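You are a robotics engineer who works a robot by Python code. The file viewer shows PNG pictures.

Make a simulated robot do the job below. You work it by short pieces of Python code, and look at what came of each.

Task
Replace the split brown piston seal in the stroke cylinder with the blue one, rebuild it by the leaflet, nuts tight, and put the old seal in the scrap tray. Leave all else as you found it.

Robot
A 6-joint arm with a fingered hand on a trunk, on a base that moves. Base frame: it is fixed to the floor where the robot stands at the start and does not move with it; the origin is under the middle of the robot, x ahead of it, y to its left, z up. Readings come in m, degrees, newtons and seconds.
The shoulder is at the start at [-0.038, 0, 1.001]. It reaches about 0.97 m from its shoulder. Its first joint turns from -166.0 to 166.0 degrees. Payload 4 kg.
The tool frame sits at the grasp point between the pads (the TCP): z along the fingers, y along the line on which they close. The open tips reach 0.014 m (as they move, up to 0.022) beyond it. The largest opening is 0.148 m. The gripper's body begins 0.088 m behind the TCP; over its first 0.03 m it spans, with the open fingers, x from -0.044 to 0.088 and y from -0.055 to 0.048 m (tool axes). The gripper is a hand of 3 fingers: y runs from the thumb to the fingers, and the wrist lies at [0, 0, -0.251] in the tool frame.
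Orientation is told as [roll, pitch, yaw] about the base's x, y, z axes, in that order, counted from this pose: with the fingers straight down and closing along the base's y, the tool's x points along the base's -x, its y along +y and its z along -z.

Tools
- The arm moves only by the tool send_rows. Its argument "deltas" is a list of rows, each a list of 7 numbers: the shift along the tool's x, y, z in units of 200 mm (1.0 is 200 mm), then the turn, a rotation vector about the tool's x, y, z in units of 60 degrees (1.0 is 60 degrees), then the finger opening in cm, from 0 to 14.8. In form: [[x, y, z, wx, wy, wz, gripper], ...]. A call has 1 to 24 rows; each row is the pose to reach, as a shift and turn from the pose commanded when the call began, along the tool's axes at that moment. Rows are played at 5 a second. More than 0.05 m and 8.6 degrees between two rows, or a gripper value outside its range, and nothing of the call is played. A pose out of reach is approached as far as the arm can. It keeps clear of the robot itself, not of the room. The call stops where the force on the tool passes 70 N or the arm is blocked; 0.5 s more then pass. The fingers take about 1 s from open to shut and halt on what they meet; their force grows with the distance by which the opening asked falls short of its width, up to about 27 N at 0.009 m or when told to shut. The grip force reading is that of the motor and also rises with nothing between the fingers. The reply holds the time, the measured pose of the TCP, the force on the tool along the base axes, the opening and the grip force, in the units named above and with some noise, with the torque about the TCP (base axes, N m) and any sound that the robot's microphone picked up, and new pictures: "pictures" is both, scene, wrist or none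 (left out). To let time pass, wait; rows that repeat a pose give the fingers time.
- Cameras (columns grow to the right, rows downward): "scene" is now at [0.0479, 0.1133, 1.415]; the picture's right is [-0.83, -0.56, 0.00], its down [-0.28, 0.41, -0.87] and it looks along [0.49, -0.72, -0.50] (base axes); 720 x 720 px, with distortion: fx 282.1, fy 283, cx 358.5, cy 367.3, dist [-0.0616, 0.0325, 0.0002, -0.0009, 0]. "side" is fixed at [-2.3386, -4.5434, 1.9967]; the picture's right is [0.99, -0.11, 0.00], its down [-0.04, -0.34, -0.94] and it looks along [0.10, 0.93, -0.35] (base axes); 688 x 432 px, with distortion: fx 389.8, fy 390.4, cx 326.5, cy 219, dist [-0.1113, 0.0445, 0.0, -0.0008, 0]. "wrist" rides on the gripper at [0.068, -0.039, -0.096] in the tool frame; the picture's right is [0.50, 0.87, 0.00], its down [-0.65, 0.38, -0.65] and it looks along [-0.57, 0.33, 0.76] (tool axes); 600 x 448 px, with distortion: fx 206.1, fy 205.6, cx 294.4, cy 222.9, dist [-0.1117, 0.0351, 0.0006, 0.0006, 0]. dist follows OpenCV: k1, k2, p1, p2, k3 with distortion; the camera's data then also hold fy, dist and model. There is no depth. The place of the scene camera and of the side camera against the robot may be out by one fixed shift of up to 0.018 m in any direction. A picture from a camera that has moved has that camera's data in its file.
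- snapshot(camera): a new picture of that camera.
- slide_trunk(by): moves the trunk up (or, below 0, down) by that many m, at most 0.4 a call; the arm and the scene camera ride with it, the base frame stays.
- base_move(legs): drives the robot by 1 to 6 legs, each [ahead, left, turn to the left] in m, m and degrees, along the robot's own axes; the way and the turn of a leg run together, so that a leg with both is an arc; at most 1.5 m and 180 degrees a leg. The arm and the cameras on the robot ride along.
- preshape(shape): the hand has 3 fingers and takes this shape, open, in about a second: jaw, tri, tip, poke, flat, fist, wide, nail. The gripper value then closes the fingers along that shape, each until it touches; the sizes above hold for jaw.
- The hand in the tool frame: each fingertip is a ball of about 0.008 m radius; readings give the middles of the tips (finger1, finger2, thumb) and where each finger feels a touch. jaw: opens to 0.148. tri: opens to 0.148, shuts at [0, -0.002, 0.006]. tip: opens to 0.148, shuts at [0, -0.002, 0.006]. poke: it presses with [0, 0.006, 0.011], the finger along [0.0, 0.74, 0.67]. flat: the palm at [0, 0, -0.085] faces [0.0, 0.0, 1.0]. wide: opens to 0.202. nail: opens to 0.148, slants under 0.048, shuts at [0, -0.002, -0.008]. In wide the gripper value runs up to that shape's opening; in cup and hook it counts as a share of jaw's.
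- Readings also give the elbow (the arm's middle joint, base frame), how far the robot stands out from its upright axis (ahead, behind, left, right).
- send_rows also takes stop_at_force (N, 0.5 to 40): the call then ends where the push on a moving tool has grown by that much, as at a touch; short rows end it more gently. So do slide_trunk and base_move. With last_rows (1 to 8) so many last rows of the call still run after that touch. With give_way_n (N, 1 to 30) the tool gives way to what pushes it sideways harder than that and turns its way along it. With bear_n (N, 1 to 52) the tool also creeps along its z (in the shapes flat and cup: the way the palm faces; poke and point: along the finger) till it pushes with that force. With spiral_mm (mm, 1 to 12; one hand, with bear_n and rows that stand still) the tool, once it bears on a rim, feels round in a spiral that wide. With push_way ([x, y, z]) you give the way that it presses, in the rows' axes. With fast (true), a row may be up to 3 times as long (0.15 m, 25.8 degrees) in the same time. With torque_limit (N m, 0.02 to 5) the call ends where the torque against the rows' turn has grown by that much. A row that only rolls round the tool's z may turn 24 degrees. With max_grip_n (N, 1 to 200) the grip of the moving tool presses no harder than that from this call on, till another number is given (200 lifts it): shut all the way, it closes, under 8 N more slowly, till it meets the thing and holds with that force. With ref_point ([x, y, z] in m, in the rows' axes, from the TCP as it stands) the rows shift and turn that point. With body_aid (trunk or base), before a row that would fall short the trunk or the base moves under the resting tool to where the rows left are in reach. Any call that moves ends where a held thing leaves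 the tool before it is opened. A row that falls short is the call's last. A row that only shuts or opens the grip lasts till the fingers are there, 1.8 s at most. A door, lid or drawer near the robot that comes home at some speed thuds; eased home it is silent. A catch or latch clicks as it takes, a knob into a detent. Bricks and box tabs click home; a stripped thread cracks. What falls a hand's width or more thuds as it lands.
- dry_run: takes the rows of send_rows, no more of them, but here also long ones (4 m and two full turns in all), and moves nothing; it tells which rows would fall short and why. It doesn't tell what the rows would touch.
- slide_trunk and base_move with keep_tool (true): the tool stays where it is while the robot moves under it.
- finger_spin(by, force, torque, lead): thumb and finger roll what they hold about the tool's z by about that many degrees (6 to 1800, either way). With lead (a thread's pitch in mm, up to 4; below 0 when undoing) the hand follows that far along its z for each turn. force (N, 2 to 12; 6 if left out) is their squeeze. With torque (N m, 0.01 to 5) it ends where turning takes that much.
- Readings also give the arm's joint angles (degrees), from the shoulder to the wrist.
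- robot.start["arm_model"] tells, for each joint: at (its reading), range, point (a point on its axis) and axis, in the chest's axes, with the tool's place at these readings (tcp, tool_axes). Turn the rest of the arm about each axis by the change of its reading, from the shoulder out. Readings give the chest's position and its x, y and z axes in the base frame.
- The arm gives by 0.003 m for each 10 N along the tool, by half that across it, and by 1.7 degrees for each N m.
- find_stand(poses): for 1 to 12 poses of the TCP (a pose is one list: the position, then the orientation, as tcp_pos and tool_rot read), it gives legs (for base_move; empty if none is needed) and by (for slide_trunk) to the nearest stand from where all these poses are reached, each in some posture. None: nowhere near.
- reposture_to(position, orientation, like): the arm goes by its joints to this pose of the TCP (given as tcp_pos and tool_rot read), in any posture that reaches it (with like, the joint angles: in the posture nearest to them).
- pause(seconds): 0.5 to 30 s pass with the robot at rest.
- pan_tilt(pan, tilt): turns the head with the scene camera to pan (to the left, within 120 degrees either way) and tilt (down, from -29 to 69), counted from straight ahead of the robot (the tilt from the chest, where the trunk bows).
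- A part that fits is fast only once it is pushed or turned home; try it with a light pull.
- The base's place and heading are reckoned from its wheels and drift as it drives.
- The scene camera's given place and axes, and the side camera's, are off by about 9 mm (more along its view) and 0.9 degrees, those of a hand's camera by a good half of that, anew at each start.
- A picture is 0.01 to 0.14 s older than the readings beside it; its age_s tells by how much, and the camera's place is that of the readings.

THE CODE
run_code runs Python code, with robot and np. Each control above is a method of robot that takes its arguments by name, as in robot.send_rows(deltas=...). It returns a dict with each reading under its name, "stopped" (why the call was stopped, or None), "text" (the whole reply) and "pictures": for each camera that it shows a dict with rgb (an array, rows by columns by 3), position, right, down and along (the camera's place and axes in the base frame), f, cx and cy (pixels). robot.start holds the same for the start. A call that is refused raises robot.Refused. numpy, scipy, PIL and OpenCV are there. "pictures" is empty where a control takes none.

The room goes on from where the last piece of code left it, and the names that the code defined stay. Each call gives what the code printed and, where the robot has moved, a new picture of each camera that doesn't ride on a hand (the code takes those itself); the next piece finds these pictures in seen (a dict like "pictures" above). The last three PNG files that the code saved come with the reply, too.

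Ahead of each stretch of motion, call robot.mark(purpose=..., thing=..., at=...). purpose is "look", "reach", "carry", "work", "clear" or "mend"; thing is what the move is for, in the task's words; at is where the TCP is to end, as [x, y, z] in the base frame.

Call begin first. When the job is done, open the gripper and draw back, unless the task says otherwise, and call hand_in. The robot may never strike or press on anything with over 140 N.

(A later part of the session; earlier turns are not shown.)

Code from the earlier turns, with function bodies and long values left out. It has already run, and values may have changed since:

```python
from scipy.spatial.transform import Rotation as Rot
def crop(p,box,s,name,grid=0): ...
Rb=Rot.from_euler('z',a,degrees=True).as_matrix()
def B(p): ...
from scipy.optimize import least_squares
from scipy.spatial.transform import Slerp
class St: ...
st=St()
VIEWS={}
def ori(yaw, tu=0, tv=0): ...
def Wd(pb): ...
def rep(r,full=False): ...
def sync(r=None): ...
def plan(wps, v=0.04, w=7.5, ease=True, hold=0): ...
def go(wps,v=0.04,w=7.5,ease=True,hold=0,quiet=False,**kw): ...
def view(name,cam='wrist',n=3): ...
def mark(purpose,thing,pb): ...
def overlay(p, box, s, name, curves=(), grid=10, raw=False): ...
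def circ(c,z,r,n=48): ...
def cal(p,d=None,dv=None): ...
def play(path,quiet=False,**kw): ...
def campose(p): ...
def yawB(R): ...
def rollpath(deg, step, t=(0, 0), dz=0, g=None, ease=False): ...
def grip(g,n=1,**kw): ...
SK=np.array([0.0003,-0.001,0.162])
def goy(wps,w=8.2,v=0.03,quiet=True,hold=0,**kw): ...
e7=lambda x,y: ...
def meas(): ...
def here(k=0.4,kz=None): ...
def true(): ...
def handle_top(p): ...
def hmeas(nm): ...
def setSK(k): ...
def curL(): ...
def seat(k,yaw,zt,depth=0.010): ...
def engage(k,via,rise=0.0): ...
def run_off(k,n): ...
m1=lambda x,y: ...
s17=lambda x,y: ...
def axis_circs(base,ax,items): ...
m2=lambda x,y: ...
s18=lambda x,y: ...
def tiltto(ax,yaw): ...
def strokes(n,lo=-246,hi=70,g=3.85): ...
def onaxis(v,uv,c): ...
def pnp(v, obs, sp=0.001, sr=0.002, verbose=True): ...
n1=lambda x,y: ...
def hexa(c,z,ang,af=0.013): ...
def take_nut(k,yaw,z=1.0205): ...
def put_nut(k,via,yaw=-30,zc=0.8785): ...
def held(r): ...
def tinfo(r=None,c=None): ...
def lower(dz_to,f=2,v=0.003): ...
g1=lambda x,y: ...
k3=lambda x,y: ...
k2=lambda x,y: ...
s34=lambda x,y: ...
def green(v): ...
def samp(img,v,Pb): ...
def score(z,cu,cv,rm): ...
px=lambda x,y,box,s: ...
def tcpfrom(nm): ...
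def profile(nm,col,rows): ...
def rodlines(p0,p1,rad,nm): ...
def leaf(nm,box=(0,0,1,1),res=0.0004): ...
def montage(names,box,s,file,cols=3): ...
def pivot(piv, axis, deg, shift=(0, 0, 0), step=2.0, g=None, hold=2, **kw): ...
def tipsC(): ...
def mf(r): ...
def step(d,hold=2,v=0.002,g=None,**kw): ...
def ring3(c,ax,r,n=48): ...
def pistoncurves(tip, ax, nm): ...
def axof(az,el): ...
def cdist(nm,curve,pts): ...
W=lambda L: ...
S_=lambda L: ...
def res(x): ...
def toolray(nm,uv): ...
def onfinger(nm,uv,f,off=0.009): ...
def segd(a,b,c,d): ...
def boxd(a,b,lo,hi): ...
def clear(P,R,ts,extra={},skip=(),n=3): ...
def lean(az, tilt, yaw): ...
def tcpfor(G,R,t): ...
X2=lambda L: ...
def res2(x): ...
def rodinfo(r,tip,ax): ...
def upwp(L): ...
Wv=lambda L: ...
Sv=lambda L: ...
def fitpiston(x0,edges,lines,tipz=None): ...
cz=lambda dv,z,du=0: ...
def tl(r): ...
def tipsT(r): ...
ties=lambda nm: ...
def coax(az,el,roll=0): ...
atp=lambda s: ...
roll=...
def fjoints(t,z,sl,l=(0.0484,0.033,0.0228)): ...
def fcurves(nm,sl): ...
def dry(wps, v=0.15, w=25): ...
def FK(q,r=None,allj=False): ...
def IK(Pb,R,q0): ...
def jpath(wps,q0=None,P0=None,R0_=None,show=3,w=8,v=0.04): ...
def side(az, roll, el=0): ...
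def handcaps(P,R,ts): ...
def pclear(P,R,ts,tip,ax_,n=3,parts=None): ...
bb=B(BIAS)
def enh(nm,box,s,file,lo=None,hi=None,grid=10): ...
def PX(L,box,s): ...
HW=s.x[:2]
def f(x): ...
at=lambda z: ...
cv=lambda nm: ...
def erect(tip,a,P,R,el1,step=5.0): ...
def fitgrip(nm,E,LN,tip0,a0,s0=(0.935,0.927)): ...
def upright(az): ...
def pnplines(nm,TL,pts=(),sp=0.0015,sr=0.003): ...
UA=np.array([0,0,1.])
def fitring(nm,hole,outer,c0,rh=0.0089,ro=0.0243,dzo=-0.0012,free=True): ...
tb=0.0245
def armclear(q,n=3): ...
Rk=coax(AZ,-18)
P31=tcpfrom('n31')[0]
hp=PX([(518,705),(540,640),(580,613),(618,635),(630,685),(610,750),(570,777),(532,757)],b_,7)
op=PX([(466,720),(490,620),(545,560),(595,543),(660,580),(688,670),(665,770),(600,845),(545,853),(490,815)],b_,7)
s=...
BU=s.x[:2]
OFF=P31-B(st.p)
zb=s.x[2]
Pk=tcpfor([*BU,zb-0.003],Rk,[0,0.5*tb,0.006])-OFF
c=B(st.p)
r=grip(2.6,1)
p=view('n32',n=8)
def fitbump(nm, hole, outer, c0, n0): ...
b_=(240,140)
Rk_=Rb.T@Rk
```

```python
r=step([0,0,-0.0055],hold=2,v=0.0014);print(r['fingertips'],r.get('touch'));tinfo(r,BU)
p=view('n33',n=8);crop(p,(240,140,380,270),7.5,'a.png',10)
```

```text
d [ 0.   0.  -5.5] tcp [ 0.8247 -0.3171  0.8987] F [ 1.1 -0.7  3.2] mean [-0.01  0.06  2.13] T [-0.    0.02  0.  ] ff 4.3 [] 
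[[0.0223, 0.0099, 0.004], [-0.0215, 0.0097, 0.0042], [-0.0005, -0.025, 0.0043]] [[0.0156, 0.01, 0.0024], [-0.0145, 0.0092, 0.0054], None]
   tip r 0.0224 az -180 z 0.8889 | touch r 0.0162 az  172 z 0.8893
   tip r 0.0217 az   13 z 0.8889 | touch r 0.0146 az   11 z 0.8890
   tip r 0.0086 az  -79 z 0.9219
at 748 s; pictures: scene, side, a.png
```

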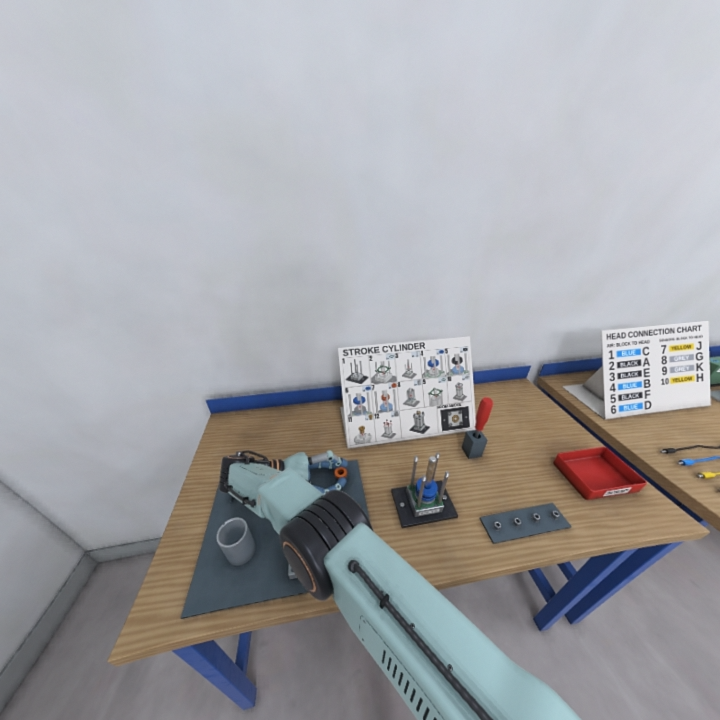

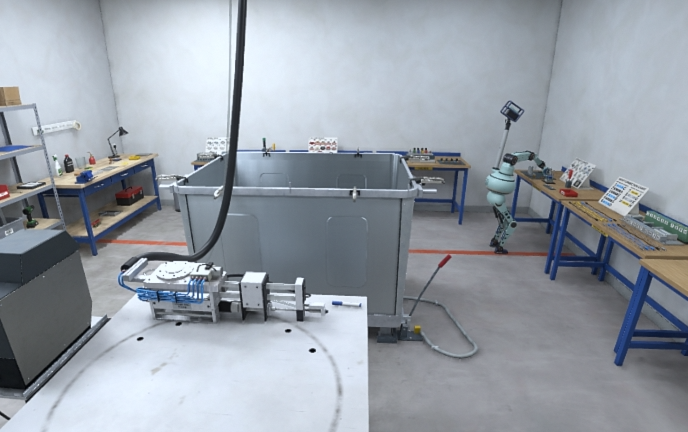

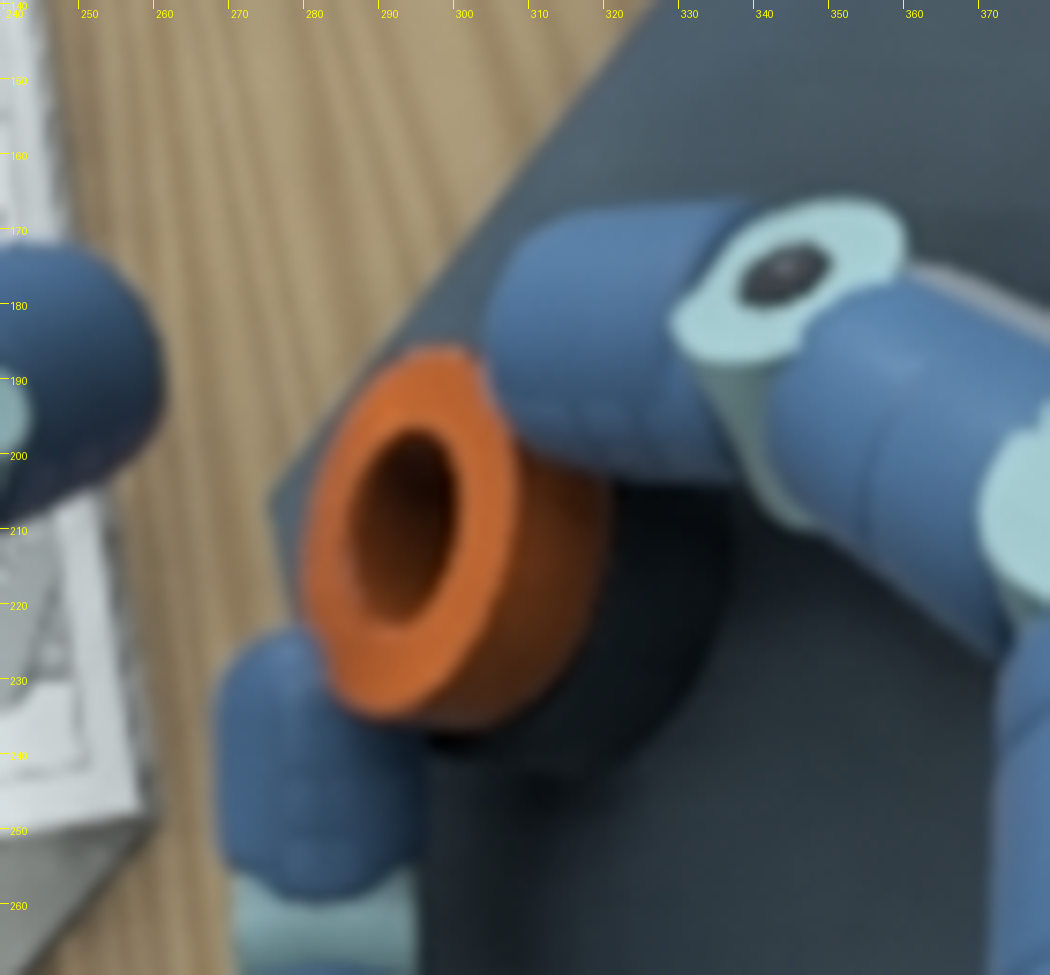

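```python
import inspect
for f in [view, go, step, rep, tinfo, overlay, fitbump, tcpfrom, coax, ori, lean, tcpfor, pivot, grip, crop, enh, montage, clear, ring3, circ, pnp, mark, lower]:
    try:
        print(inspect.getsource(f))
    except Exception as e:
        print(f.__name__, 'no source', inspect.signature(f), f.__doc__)
```

```text
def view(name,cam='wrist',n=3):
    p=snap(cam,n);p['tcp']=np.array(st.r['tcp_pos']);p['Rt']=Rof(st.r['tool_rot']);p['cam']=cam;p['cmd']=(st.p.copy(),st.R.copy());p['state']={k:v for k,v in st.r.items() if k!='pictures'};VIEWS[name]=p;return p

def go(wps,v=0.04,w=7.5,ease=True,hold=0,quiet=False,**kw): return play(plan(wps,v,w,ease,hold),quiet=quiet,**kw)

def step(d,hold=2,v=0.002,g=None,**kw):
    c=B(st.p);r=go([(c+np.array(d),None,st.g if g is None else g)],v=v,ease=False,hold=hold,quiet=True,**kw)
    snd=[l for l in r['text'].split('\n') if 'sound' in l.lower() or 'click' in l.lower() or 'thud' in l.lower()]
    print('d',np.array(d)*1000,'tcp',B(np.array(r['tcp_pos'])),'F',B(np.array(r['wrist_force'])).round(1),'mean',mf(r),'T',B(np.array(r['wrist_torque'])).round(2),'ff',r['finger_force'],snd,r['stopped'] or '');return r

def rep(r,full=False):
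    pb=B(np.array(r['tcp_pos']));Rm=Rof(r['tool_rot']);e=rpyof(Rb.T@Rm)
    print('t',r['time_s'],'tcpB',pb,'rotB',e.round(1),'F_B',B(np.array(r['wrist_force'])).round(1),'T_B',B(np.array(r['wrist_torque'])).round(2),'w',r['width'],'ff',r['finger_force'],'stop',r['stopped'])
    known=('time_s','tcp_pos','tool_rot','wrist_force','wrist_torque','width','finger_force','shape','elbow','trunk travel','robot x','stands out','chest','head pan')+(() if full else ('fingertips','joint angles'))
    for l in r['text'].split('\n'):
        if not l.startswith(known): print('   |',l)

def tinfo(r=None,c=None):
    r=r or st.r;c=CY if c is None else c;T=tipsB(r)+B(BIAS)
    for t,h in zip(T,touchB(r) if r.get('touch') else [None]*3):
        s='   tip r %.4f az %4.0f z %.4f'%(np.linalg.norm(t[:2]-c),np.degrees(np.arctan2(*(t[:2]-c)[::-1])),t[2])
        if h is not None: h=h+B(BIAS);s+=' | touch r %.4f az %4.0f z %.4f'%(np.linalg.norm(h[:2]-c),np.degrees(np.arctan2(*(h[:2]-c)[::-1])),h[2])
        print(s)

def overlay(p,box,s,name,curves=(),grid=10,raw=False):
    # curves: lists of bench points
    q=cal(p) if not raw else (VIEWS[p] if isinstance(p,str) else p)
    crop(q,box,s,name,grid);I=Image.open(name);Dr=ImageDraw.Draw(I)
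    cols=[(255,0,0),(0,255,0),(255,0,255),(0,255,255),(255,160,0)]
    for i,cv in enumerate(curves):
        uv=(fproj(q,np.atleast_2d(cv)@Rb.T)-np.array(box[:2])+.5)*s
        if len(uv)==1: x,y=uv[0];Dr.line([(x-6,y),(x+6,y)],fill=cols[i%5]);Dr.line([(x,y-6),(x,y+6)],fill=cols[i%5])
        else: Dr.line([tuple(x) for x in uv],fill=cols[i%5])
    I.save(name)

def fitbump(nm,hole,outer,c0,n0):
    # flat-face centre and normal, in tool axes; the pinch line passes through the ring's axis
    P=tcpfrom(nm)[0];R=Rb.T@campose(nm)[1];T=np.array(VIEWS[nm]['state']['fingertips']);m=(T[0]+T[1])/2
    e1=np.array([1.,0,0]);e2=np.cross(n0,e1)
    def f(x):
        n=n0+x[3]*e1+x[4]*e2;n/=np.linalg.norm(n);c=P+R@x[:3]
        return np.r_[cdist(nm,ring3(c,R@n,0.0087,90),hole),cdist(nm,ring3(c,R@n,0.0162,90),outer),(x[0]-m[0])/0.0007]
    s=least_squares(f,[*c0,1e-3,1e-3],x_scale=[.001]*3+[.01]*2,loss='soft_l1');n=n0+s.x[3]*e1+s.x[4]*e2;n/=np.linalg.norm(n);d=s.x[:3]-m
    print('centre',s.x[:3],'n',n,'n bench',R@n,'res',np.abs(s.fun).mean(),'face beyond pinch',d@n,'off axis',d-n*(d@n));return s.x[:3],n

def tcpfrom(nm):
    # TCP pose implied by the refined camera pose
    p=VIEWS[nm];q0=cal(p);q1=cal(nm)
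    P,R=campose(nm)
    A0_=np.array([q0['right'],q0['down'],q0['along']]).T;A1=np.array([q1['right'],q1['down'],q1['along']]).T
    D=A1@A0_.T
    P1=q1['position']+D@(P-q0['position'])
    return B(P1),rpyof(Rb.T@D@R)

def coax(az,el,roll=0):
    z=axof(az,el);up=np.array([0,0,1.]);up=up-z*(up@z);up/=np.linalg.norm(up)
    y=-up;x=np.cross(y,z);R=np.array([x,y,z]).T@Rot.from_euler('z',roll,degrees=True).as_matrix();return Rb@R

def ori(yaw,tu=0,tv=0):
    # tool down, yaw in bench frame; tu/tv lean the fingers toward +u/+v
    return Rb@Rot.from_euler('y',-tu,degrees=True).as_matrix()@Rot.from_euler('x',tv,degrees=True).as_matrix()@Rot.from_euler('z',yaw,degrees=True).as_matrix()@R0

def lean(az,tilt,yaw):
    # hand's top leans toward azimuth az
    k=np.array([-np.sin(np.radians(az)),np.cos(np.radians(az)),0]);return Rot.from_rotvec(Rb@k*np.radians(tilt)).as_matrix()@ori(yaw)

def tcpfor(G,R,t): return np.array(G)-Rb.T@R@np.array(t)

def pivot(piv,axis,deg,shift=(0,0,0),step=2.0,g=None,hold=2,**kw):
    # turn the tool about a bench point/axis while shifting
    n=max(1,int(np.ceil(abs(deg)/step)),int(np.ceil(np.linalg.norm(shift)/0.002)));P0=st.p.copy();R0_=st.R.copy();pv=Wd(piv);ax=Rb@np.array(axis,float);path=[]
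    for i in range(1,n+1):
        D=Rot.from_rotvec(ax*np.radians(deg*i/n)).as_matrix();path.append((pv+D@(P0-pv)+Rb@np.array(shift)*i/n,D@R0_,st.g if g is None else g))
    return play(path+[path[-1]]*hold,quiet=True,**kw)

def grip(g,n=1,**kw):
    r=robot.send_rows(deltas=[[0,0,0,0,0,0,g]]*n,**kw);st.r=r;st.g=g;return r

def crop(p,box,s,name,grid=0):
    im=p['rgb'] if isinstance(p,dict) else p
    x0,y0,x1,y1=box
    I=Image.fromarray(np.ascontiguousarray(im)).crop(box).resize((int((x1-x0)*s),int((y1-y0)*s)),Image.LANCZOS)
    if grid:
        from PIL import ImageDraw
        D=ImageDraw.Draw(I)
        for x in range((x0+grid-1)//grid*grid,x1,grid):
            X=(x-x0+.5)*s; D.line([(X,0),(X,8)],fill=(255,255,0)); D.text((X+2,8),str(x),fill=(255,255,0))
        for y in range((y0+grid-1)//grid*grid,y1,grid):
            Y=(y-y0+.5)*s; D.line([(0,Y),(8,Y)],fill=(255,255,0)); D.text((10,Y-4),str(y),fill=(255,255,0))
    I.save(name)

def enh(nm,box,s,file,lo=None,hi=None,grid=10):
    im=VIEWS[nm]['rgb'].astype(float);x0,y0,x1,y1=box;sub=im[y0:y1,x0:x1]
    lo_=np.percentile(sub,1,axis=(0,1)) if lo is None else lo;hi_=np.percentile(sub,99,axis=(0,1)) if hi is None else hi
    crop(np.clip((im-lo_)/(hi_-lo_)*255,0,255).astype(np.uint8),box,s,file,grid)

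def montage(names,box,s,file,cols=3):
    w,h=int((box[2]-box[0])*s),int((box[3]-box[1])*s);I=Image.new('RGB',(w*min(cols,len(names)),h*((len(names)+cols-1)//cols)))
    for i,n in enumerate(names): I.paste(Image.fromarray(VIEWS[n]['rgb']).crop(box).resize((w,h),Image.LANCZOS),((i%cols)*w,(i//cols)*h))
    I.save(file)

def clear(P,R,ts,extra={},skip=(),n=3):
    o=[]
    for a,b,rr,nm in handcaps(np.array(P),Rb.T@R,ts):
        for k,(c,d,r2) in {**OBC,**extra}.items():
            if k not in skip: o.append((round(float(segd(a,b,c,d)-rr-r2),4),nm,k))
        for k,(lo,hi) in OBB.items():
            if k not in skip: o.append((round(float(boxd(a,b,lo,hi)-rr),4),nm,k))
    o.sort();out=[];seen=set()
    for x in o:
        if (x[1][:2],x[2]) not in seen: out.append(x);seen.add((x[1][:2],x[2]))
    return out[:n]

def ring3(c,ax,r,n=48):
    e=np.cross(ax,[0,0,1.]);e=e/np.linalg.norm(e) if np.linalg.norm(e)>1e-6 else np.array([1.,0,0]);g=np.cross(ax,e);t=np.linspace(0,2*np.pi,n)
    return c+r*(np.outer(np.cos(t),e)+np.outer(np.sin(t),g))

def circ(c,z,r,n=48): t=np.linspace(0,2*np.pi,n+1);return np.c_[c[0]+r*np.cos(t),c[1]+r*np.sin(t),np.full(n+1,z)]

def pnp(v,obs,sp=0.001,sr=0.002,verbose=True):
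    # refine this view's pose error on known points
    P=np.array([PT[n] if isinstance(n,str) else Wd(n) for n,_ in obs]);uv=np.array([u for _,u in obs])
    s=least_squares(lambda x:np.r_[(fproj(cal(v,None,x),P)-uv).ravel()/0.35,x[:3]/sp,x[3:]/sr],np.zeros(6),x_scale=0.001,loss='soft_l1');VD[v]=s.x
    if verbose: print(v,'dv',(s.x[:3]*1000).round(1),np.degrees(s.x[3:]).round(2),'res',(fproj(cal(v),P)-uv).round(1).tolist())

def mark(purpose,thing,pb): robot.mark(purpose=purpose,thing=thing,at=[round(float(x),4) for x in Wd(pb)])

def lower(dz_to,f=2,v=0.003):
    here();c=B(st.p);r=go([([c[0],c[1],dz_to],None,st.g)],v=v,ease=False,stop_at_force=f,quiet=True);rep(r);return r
at 748 s; pictures: none, as the robot has not moved
```

```python
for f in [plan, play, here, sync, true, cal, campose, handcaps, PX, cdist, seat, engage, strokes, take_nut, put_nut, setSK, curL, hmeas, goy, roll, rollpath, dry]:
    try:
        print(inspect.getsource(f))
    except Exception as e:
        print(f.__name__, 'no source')
view('p0');view('p0s','scene')
crop(VIEWS['p0'],(0,0,600,448),1.6,'a.png',50)
crop(VIEWS['p0'],(220,130,400,290),5,'b.png',10)
crop(VIEWS['p0s'],(0,0,720,720),1.3,'c.png',50)
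rep(st.r,True)
```

```text
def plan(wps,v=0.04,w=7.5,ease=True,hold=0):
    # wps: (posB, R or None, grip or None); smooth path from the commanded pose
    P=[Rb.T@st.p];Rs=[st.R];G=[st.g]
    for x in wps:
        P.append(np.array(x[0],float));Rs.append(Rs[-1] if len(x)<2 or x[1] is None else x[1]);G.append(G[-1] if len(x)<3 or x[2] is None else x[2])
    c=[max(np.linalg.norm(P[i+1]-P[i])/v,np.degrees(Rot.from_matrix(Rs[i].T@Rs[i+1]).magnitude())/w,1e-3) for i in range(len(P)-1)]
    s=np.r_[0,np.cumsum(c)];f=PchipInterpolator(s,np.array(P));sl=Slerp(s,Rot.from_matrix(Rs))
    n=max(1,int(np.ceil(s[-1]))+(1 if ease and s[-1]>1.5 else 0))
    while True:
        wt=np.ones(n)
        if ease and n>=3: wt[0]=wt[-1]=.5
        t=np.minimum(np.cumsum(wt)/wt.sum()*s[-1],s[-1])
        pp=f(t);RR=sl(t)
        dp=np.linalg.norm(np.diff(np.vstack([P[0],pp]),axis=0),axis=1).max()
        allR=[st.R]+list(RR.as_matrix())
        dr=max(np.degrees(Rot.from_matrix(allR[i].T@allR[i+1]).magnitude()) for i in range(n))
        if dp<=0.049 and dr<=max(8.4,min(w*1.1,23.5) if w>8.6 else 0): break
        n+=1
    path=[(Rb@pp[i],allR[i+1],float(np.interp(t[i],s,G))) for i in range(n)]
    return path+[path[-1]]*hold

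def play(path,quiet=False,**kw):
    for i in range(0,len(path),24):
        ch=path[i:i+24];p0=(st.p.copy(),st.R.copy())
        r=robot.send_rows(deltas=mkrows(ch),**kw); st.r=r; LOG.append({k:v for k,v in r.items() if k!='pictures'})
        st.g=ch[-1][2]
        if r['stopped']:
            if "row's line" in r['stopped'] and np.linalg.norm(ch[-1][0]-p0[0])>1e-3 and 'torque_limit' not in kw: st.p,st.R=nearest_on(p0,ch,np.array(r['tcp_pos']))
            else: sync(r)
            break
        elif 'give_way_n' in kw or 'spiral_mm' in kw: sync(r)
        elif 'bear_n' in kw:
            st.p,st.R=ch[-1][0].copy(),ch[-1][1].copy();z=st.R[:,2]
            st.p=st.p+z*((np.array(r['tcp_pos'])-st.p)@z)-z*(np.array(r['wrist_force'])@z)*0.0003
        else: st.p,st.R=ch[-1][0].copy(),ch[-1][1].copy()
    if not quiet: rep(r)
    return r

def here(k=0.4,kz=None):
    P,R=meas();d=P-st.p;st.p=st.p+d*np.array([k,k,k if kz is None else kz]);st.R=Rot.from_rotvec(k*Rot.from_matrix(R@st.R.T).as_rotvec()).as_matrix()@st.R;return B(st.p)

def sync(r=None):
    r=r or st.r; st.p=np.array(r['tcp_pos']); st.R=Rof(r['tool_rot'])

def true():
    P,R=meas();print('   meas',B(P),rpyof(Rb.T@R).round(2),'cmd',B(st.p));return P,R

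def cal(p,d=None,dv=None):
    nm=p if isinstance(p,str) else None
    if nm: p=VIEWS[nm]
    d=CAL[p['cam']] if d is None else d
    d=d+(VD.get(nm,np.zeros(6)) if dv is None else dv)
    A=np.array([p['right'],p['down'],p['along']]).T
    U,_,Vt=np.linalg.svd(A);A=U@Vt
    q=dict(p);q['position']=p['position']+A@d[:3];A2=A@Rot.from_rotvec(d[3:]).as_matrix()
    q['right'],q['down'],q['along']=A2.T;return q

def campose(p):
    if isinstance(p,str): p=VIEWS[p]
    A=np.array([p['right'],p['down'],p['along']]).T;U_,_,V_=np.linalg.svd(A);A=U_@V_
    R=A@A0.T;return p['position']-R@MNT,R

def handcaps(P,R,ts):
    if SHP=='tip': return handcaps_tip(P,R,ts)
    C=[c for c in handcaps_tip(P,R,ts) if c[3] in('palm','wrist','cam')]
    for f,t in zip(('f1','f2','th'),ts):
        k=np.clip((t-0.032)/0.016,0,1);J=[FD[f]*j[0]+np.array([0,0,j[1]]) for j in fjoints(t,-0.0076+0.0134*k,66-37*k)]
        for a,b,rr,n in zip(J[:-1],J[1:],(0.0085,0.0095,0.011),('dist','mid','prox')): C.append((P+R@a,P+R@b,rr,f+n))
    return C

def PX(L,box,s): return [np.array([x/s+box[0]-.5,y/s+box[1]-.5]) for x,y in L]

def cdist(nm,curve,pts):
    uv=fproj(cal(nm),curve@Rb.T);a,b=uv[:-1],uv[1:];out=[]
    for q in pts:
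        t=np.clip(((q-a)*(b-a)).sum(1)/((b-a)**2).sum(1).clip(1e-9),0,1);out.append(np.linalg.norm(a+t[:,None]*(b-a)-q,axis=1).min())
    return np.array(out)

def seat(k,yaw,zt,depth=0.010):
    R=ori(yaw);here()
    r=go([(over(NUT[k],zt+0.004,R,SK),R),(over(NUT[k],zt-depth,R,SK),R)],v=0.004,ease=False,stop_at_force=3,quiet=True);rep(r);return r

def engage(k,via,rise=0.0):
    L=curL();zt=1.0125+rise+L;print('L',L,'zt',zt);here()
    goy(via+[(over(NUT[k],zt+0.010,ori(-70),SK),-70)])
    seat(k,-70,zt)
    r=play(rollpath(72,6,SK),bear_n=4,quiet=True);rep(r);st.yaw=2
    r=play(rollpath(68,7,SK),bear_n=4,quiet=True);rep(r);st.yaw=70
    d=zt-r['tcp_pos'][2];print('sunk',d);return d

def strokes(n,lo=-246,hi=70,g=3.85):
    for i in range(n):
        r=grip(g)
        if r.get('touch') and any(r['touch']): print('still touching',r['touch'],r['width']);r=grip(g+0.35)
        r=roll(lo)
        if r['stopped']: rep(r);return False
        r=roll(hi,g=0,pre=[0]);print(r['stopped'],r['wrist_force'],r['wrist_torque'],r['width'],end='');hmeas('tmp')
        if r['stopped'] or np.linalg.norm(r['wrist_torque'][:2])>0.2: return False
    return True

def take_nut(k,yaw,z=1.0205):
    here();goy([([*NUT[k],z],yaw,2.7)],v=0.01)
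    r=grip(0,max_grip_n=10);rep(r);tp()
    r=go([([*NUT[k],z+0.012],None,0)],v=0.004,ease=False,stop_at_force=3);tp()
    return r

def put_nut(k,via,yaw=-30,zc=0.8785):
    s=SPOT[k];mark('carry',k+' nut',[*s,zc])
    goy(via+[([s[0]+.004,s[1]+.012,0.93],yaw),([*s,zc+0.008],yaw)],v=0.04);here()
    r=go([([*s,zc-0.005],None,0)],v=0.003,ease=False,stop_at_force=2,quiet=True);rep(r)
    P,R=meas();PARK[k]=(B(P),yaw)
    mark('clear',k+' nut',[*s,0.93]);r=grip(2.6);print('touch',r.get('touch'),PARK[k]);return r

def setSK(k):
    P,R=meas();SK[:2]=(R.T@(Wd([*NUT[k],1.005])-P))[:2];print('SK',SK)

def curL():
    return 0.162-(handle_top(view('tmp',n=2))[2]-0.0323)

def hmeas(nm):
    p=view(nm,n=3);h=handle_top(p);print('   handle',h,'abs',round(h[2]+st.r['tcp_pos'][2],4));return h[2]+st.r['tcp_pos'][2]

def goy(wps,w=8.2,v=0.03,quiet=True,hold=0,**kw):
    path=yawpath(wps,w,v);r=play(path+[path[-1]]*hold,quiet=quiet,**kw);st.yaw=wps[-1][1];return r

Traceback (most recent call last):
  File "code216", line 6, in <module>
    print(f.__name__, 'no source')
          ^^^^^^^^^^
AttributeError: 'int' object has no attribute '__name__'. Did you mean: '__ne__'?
at 748 s; pictures: none, as the robot has not moved
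```

```python
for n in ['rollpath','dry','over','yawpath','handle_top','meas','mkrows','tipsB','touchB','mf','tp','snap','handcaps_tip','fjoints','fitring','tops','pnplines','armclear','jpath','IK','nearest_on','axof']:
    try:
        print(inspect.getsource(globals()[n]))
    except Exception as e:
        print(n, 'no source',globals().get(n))
print(roll)
view('p0');view('p0s','scene')
crop(VIEWS['p0'],(0,0,600,448),1.6,'a.png',50)
crop(VIEWS['p0'],(220,130,400,290),5,'b.png',10)
crop(VIEWS['p0s'],(0,0,720,720),1.3,'c.png',50)
rep(st.r,True)
```

```text
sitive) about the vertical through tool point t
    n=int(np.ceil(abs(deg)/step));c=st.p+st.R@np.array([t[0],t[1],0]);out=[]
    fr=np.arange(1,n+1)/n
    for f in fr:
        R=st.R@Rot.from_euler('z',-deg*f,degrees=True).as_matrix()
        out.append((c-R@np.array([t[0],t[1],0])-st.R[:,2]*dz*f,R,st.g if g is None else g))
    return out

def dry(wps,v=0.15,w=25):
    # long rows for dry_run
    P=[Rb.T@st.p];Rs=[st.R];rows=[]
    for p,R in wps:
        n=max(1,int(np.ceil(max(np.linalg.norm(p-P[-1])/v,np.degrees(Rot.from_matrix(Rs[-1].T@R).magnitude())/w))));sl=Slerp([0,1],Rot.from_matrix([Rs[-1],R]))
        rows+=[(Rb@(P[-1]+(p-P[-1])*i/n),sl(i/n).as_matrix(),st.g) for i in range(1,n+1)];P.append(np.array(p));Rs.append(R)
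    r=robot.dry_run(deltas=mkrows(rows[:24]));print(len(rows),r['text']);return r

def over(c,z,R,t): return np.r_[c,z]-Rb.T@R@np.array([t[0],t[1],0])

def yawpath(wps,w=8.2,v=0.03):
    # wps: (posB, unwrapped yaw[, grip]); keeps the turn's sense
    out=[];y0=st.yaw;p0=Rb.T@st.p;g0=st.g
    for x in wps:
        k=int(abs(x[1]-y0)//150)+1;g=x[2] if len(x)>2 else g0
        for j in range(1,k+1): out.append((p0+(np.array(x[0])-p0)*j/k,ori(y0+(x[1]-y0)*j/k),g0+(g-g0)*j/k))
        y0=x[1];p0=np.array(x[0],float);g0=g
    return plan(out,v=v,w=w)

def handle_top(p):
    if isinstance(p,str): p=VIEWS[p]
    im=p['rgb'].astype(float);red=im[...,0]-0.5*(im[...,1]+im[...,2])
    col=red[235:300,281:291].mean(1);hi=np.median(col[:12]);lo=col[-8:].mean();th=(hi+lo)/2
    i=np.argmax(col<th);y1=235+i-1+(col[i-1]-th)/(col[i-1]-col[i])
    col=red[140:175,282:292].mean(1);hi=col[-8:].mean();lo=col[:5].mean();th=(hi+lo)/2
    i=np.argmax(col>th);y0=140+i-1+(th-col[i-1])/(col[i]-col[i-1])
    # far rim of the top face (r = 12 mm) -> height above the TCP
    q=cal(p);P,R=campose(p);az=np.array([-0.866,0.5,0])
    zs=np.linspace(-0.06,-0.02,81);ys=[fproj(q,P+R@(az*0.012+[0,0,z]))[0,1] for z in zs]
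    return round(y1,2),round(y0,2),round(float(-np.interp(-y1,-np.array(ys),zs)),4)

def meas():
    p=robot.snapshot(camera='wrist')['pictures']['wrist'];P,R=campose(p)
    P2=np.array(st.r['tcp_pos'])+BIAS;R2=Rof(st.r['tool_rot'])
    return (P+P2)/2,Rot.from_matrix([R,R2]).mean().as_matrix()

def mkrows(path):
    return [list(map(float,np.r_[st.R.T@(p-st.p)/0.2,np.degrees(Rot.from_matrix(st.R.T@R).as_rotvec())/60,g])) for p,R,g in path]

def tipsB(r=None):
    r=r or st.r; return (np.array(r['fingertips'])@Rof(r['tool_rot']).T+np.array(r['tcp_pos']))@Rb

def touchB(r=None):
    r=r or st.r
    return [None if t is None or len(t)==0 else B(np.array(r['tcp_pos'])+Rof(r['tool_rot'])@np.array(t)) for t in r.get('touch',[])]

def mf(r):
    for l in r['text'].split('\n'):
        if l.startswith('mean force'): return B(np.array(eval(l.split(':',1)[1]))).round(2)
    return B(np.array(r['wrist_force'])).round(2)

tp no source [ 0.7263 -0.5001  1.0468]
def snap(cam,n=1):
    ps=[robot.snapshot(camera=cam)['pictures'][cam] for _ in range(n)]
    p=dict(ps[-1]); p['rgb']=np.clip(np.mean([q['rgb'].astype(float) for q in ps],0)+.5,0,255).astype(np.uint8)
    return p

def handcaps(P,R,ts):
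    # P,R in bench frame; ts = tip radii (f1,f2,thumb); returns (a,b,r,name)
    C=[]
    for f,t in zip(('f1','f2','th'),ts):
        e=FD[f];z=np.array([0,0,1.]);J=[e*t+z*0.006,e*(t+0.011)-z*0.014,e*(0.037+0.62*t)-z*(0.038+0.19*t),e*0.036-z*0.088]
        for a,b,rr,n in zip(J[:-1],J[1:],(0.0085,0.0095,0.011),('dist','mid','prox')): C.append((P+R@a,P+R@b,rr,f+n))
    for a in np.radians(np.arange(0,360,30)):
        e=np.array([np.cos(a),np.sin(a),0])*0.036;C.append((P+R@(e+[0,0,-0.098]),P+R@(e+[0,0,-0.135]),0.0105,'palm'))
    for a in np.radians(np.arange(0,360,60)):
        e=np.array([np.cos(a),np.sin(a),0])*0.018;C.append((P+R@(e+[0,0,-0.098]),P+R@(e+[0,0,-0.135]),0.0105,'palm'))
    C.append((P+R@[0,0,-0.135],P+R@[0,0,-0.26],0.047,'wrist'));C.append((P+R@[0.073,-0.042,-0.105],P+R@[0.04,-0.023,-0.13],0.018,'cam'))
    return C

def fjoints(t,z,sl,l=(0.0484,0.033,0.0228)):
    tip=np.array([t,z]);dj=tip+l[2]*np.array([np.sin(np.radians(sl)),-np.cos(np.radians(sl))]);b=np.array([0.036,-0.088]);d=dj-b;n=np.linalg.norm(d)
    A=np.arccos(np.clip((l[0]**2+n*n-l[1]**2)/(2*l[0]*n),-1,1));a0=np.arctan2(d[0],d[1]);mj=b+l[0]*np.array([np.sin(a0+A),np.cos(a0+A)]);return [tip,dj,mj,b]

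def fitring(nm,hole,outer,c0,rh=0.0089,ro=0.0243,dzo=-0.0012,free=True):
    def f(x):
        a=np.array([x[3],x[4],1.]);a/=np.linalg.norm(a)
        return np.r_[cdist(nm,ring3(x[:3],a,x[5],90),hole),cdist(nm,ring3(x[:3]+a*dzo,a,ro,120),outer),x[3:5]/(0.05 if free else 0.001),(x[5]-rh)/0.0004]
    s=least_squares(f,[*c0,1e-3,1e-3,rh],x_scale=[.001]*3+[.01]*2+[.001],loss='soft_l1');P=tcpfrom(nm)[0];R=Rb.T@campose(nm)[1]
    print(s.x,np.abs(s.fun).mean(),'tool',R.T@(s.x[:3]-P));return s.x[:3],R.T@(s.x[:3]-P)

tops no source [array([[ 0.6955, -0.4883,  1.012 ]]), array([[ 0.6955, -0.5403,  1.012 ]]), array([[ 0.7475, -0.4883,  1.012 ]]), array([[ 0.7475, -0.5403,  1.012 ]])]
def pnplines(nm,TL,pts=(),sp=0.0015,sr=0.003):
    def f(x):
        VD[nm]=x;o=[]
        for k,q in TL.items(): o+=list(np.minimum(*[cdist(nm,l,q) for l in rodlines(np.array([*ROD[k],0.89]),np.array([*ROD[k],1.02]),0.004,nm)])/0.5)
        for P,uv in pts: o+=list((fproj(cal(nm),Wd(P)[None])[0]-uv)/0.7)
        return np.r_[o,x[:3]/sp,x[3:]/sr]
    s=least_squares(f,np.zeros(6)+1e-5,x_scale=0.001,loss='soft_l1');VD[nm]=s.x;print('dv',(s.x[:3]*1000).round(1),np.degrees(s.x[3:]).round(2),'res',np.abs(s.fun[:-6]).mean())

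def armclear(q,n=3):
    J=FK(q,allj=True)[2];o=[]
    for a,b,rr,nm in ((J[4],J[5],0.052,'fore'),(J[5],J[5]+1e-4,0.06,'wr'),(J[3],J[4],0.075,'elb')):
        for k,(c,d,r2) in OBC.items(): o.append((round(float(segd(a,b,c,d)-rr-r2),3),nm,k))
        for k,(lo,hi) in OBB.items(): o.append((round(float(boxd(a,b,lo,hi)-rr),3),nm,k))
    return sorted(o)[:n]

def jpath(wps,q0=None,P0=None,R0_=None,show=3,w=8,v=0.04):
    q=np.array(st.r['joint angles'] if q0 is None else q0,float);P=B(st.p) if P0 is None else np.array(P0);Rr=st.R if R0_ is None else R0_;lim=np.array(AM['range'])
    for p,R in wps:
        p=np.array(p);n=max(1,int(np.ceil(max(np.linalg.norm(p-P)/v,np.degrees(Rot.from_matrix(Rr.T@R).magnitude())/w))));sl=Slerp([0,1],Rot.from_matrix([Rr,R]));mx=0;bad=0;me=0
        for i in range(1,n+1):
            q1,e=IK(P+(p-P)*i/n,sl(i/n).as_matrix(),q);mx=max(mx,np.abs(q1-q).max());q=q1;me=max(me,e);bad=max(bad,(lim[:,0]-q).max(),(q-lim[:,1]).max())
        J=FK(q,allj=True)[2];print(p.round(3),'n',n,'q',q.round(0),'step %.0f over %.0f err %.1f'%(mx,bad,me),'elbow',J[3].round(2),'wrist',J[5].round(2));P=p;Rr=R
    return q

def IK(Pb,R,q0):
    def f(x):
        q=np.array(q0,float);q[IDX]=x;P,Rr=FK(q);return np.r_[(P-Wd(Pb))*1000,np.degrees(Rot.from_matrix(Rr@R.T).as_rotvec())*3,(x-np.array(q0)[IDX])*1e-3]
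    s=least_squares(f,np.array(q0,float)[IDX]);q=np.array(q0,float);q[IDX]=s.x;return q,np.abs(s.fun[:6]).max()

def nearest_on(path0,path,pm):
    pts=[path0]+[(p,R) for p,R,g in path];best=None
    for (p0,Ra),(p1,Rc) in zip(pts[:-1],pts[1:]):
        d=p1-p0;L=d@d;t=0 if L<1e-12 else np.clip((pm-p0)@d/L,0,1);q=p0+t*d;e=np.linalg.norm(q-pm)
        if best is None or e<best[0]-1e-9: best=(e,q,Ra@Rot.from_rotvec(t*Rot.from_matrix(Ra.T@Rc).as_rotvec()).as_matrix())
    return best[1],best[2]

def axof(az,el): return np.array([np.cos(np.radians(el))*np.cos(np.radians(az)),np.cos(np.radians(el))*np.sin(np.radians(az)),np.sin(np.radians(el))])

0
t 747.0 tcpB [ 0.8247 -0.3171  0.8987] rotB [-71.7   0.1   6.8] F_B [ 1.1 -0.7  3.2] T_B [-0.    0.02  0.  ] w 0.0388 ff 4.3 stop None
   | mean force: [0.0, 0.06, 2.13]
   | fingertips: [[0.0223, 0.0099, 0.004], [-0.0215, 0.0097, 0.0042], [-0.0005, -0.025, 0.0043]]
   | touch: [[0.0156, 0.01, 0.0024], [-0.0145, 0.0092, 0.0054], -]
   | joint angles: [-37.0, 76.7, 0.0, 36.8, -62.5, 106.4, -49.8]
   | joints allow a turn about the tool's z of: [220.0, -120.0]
at 751 s; pictures: a.png, b.png, c.png
```

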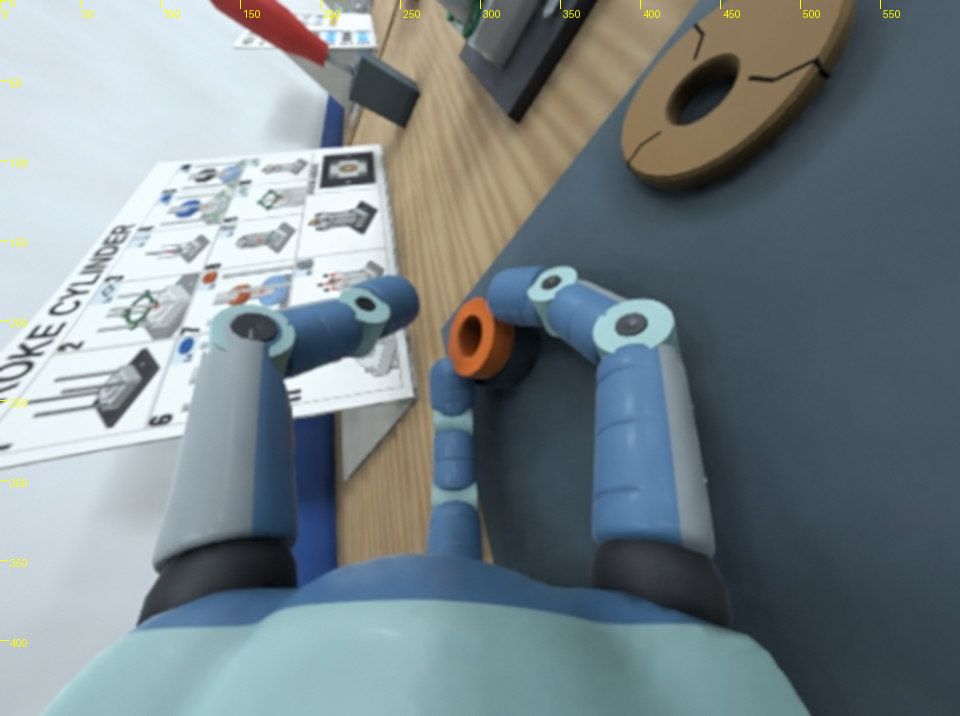

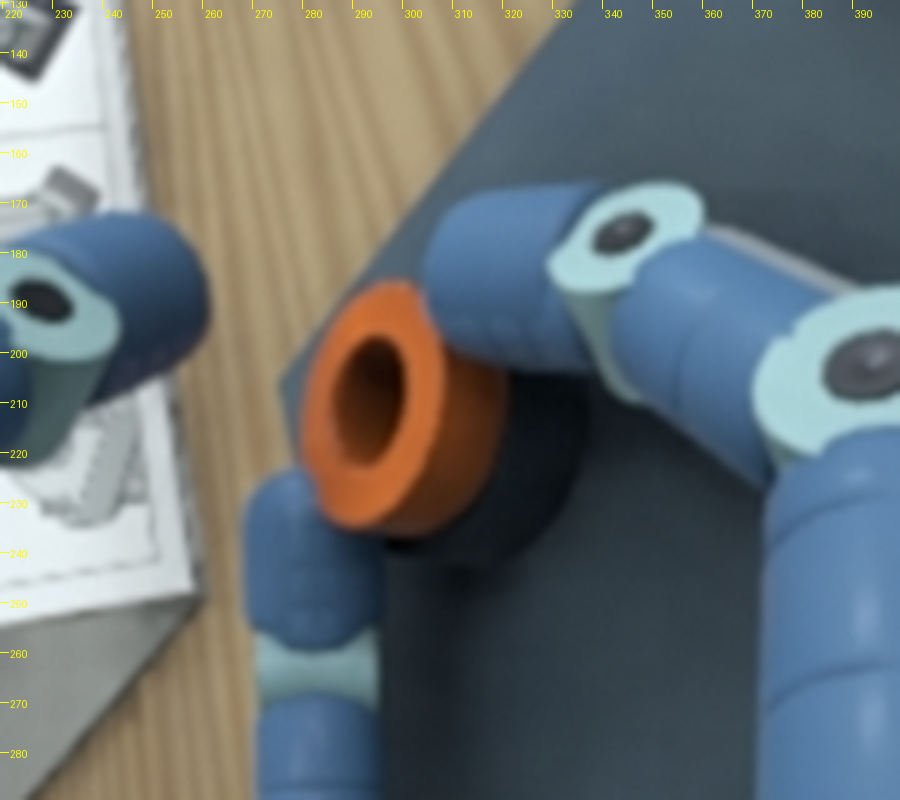

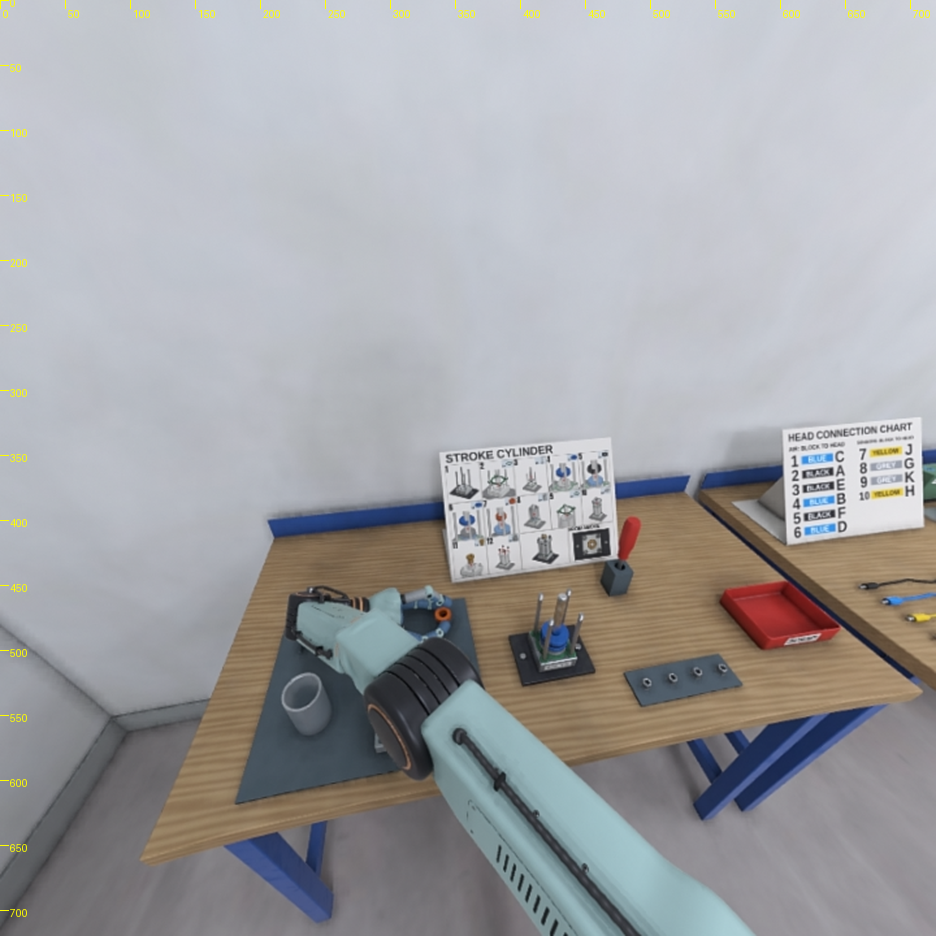

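```python
Rn=Rb.T@campose('p0')[1];n0=Rn.T@np.array([0,0,1.]);print(n0)
hole=PX([(378,336),(404,385),(362,466),(334,415),(350,358),(395,345),(390,432),(342,455)],(220,130),5)
outer=PX([(395,282),(355,300),(325,342),(303,410),(305,455),(330,515),(358,527),(395,500),(425,445),(443,375),(440,335)],(220,130),5)
cF,nF=fitbump('p0',hole,outer,np.array([0,0.007,0.003]),n0)
P=tcpfrom('p0')[0];c=P+Rn@cF;print('P',P,'face centre',c)
overlay('p0',(250,160,350,260),9,'a.png',[ring3(c,Rn@nF,0.0087),ring3(c,Rn@nF,0.0162),ring3(c-Rn@nF*0.0095,Rn@nF,0.0162),circ(HW,0.880,0.021)])
```

```text
[ 0.0036 -0.9497 -0.3132]
centre [0.0003 0.0063 0.005 ] n [-0.0105 -0.9603 -0.2788] n bench [ 0.0183 -0.0341  0.9993] res 0.280086224205066 face beyond pinch 0.003057583466584243 off axis [-0.0001 -0.0005  0.0018]
P [ 0.8274 -0.3192  0.8997] face centre [ 0.8274 -0.322   0.8921]
at 751 s; pictures: a.png
```

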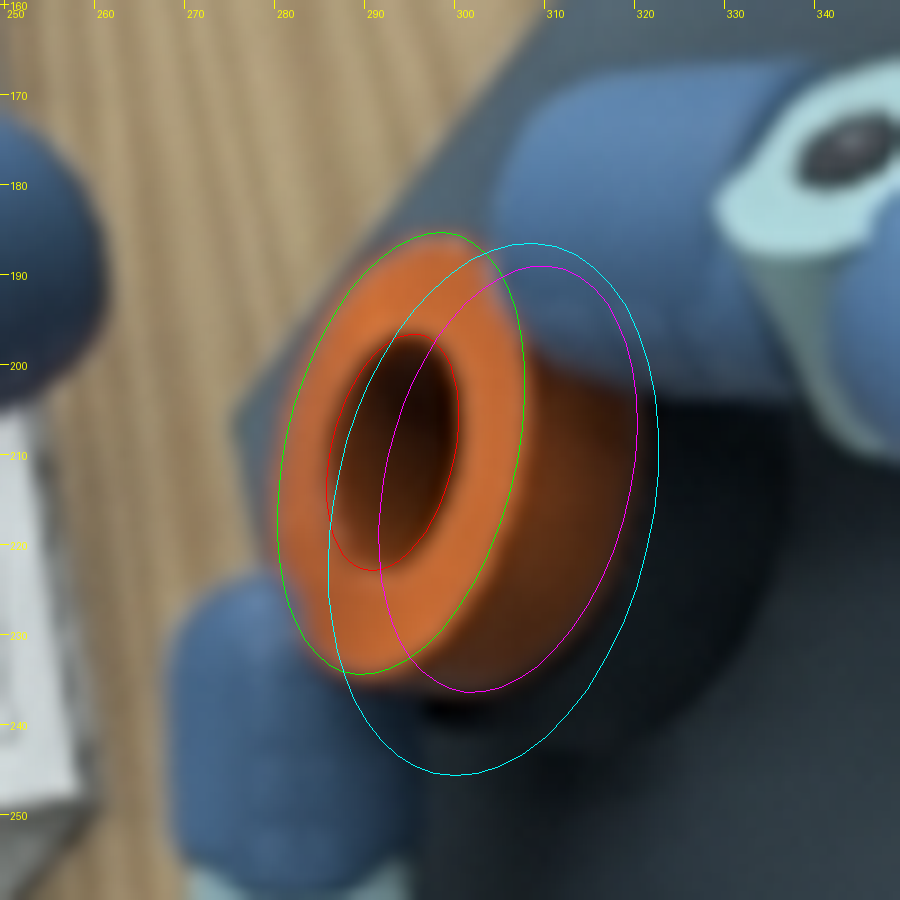

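```python
def rollw(to,g=None,pre=(),**kw):
    path=[(st.p.copy(),st.R.copy(),x) for x in pre]+rollpath(to-st.yaw,22,SK,g=g)
    r=play(path,quiet=True,**kw)
    if not r['stopped']: st.yaw=to
    return r
print('bb',bb,'cmd',B(st.p),'OFF',OFF)
GP=np.array([0,0.0098,0.0041])
G0=B(st.p)+Rb.T@st.R@GP;print('G0 cmd',G0)
o=np.array([0.0015,0.0,0.001])
Rv=ori(0);Rm=Slerp([0,1],Rot.from_matrix([st.R,Rv]))
w1=[(tcpfor(G0+[0,0,0.010],st.R,GP),st.R)]
w2=[(tcpfor(G0+[0.001,0.005,0.016],Rm(0.25).as_matrix(),GP),Rm(0.25).as_matrix()),(tcpfor(np.array([0.833,-0.295,0.903])-o,Rm(0.8).as_matrix(),GP),Rm(0.8).as_matrix()),(tcpfor(np.array([0.833,-0.289,0.893])-o,Rv,GP),Rv)]
q=jpath(w1+w2)
dry(w1+w2)
```

```text
bb [ 0.0011 -0.0004  0.0008] cmd [ 0.8275 -0.3188  0.8983] OFF [-0.0015 -0.0001 -0.0004]
G0 cmd [ 0.8276 -0.3197  0.8877]
[ 0.828 -0.319  0.908] n 1 q [-37.  75.   0.  38. -63. 106. -50.] step 1 over 0 err 0.0 elbow [ 0.55 -0.28  1.13] wrist [ 0.8  -0.08  0.99]
[ 0.829 -0.317  0.914] n 3 q [-35.  63.   0.  51. -50.  93. -47.] step 5 over 0 err 0.0 elbow [ 0.55 -0.3   1.2 ] wrist [ 0.81 -0.12  1.06]
[ 0.832 -0.303  0.908] n 5 q [-25.  46.   0.  69. -19.  64. -57.] step 7 over 0 err 0.0 elbow [ 0.55 -0.38  1.3 ] wrist [ 0.83 -0.24  1.15]
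[ 0.832 -0.299  0.896] n 2 q [-20.  44.   0.  74.  -3.  54. -69.] step 8 over 0 err 0.0 elbow [ 0.55 -0.41  1.32] wrist [ 0.83 -0.3   1.15]
5 every row is in reach
fingertips at the last pose, as now bent (base frame): [[0.742, -0.432, 0.891], [0.784, -0.442, 0.891], [0.757, -0.471, 0.891]]
at 754 s; pictures: scene, side
```

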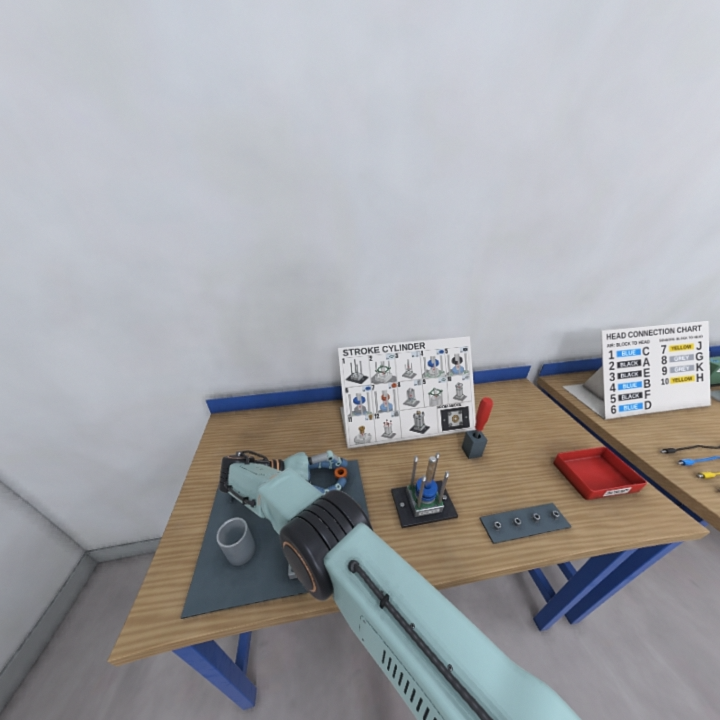

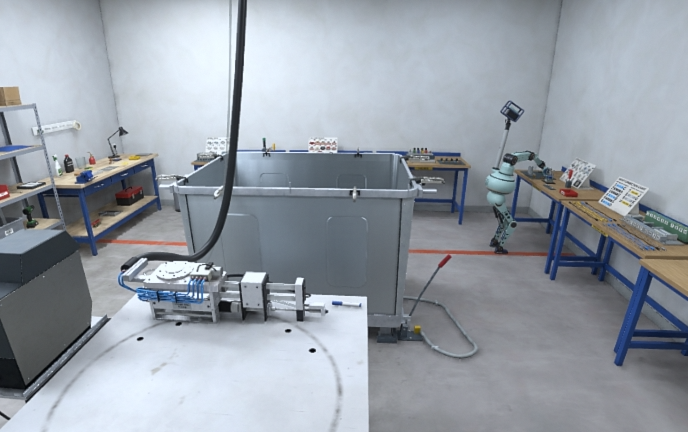

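```python
mark('carry','orange bumper',w2[-1][0])
r=go(w1,v=0.004,ease=False,quiet=True);rep(r,True)
ok=r.get('touch') and all(t is not None and len(t) for t in r['touch'][:2])
if ok and not r['stopped']:
    r=go(w2,v=0.008,w=6,quiet=True);rep(r,True);st.yaw=0
view('p1');true()
crop(VIEWS['p1'],(0,0,600,448),1.6,'a.png',50)
crop(VIEWS['p1'],(220,130,400,290),5,'b.png',10)
```

```text
t 754.7 tcpB [ 0.8274 -0.3194  0.9081] rotB [-71.7   0.1   6.8] F_B [-0.2 -0.5  0.5] T_B [-0.01 -0.    0.  ] w 0.0388 ff 4.0 stop None
   | fingertips: [[0.022, 0.0118, 0.005], [-0.021, 0.0102, 0.0048], [-0.0005, -0.025, 0.0043]]
   | touch: [[0.0149, 0.0112, 0.0047], [-0.0152, 0.0097, 0.0057], -]
   | joint angles: [-36.9, 75.3, 0.0, 38.1, -62.5, 106.4, -49.9]
   | joints allow a turn about the tool's z of: [220.0, -120.0]
t 758.0 tcpB [ 0.8331 -0.2994  0.8958] rotB [ 0.2 -0.1 -0.2] F_B [ 0.6 -0.7  0.2] T_B [ 0.03  0.01 -0.04] w 0.0391 ff 3.8 stop None
   | fingertips: [[0.022, 0.0118, 0.005], [-0.0208, 0.0117, 0.0052], [0.0002, -0.0234, 0.004]]
   | touch: [[0.0159, 0.0106, 0.0042], [-0.0144, 0.0098, 0.0061], -]
   | joint angles: [-19.8, 43.5, 0.0, 74.2, -3.4, 54.4, -68.7]
   | joints allow a turn about the tool's z of: [240.0, -100.0]
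   meas [ 0.8343 -0.2994  0.897 ] [ 0.17 -0.09 -0.15] cmd [ 0.8315 -0.2988  0.8961]
at 759 s; pictures: scene, side, a.png, b.png
```

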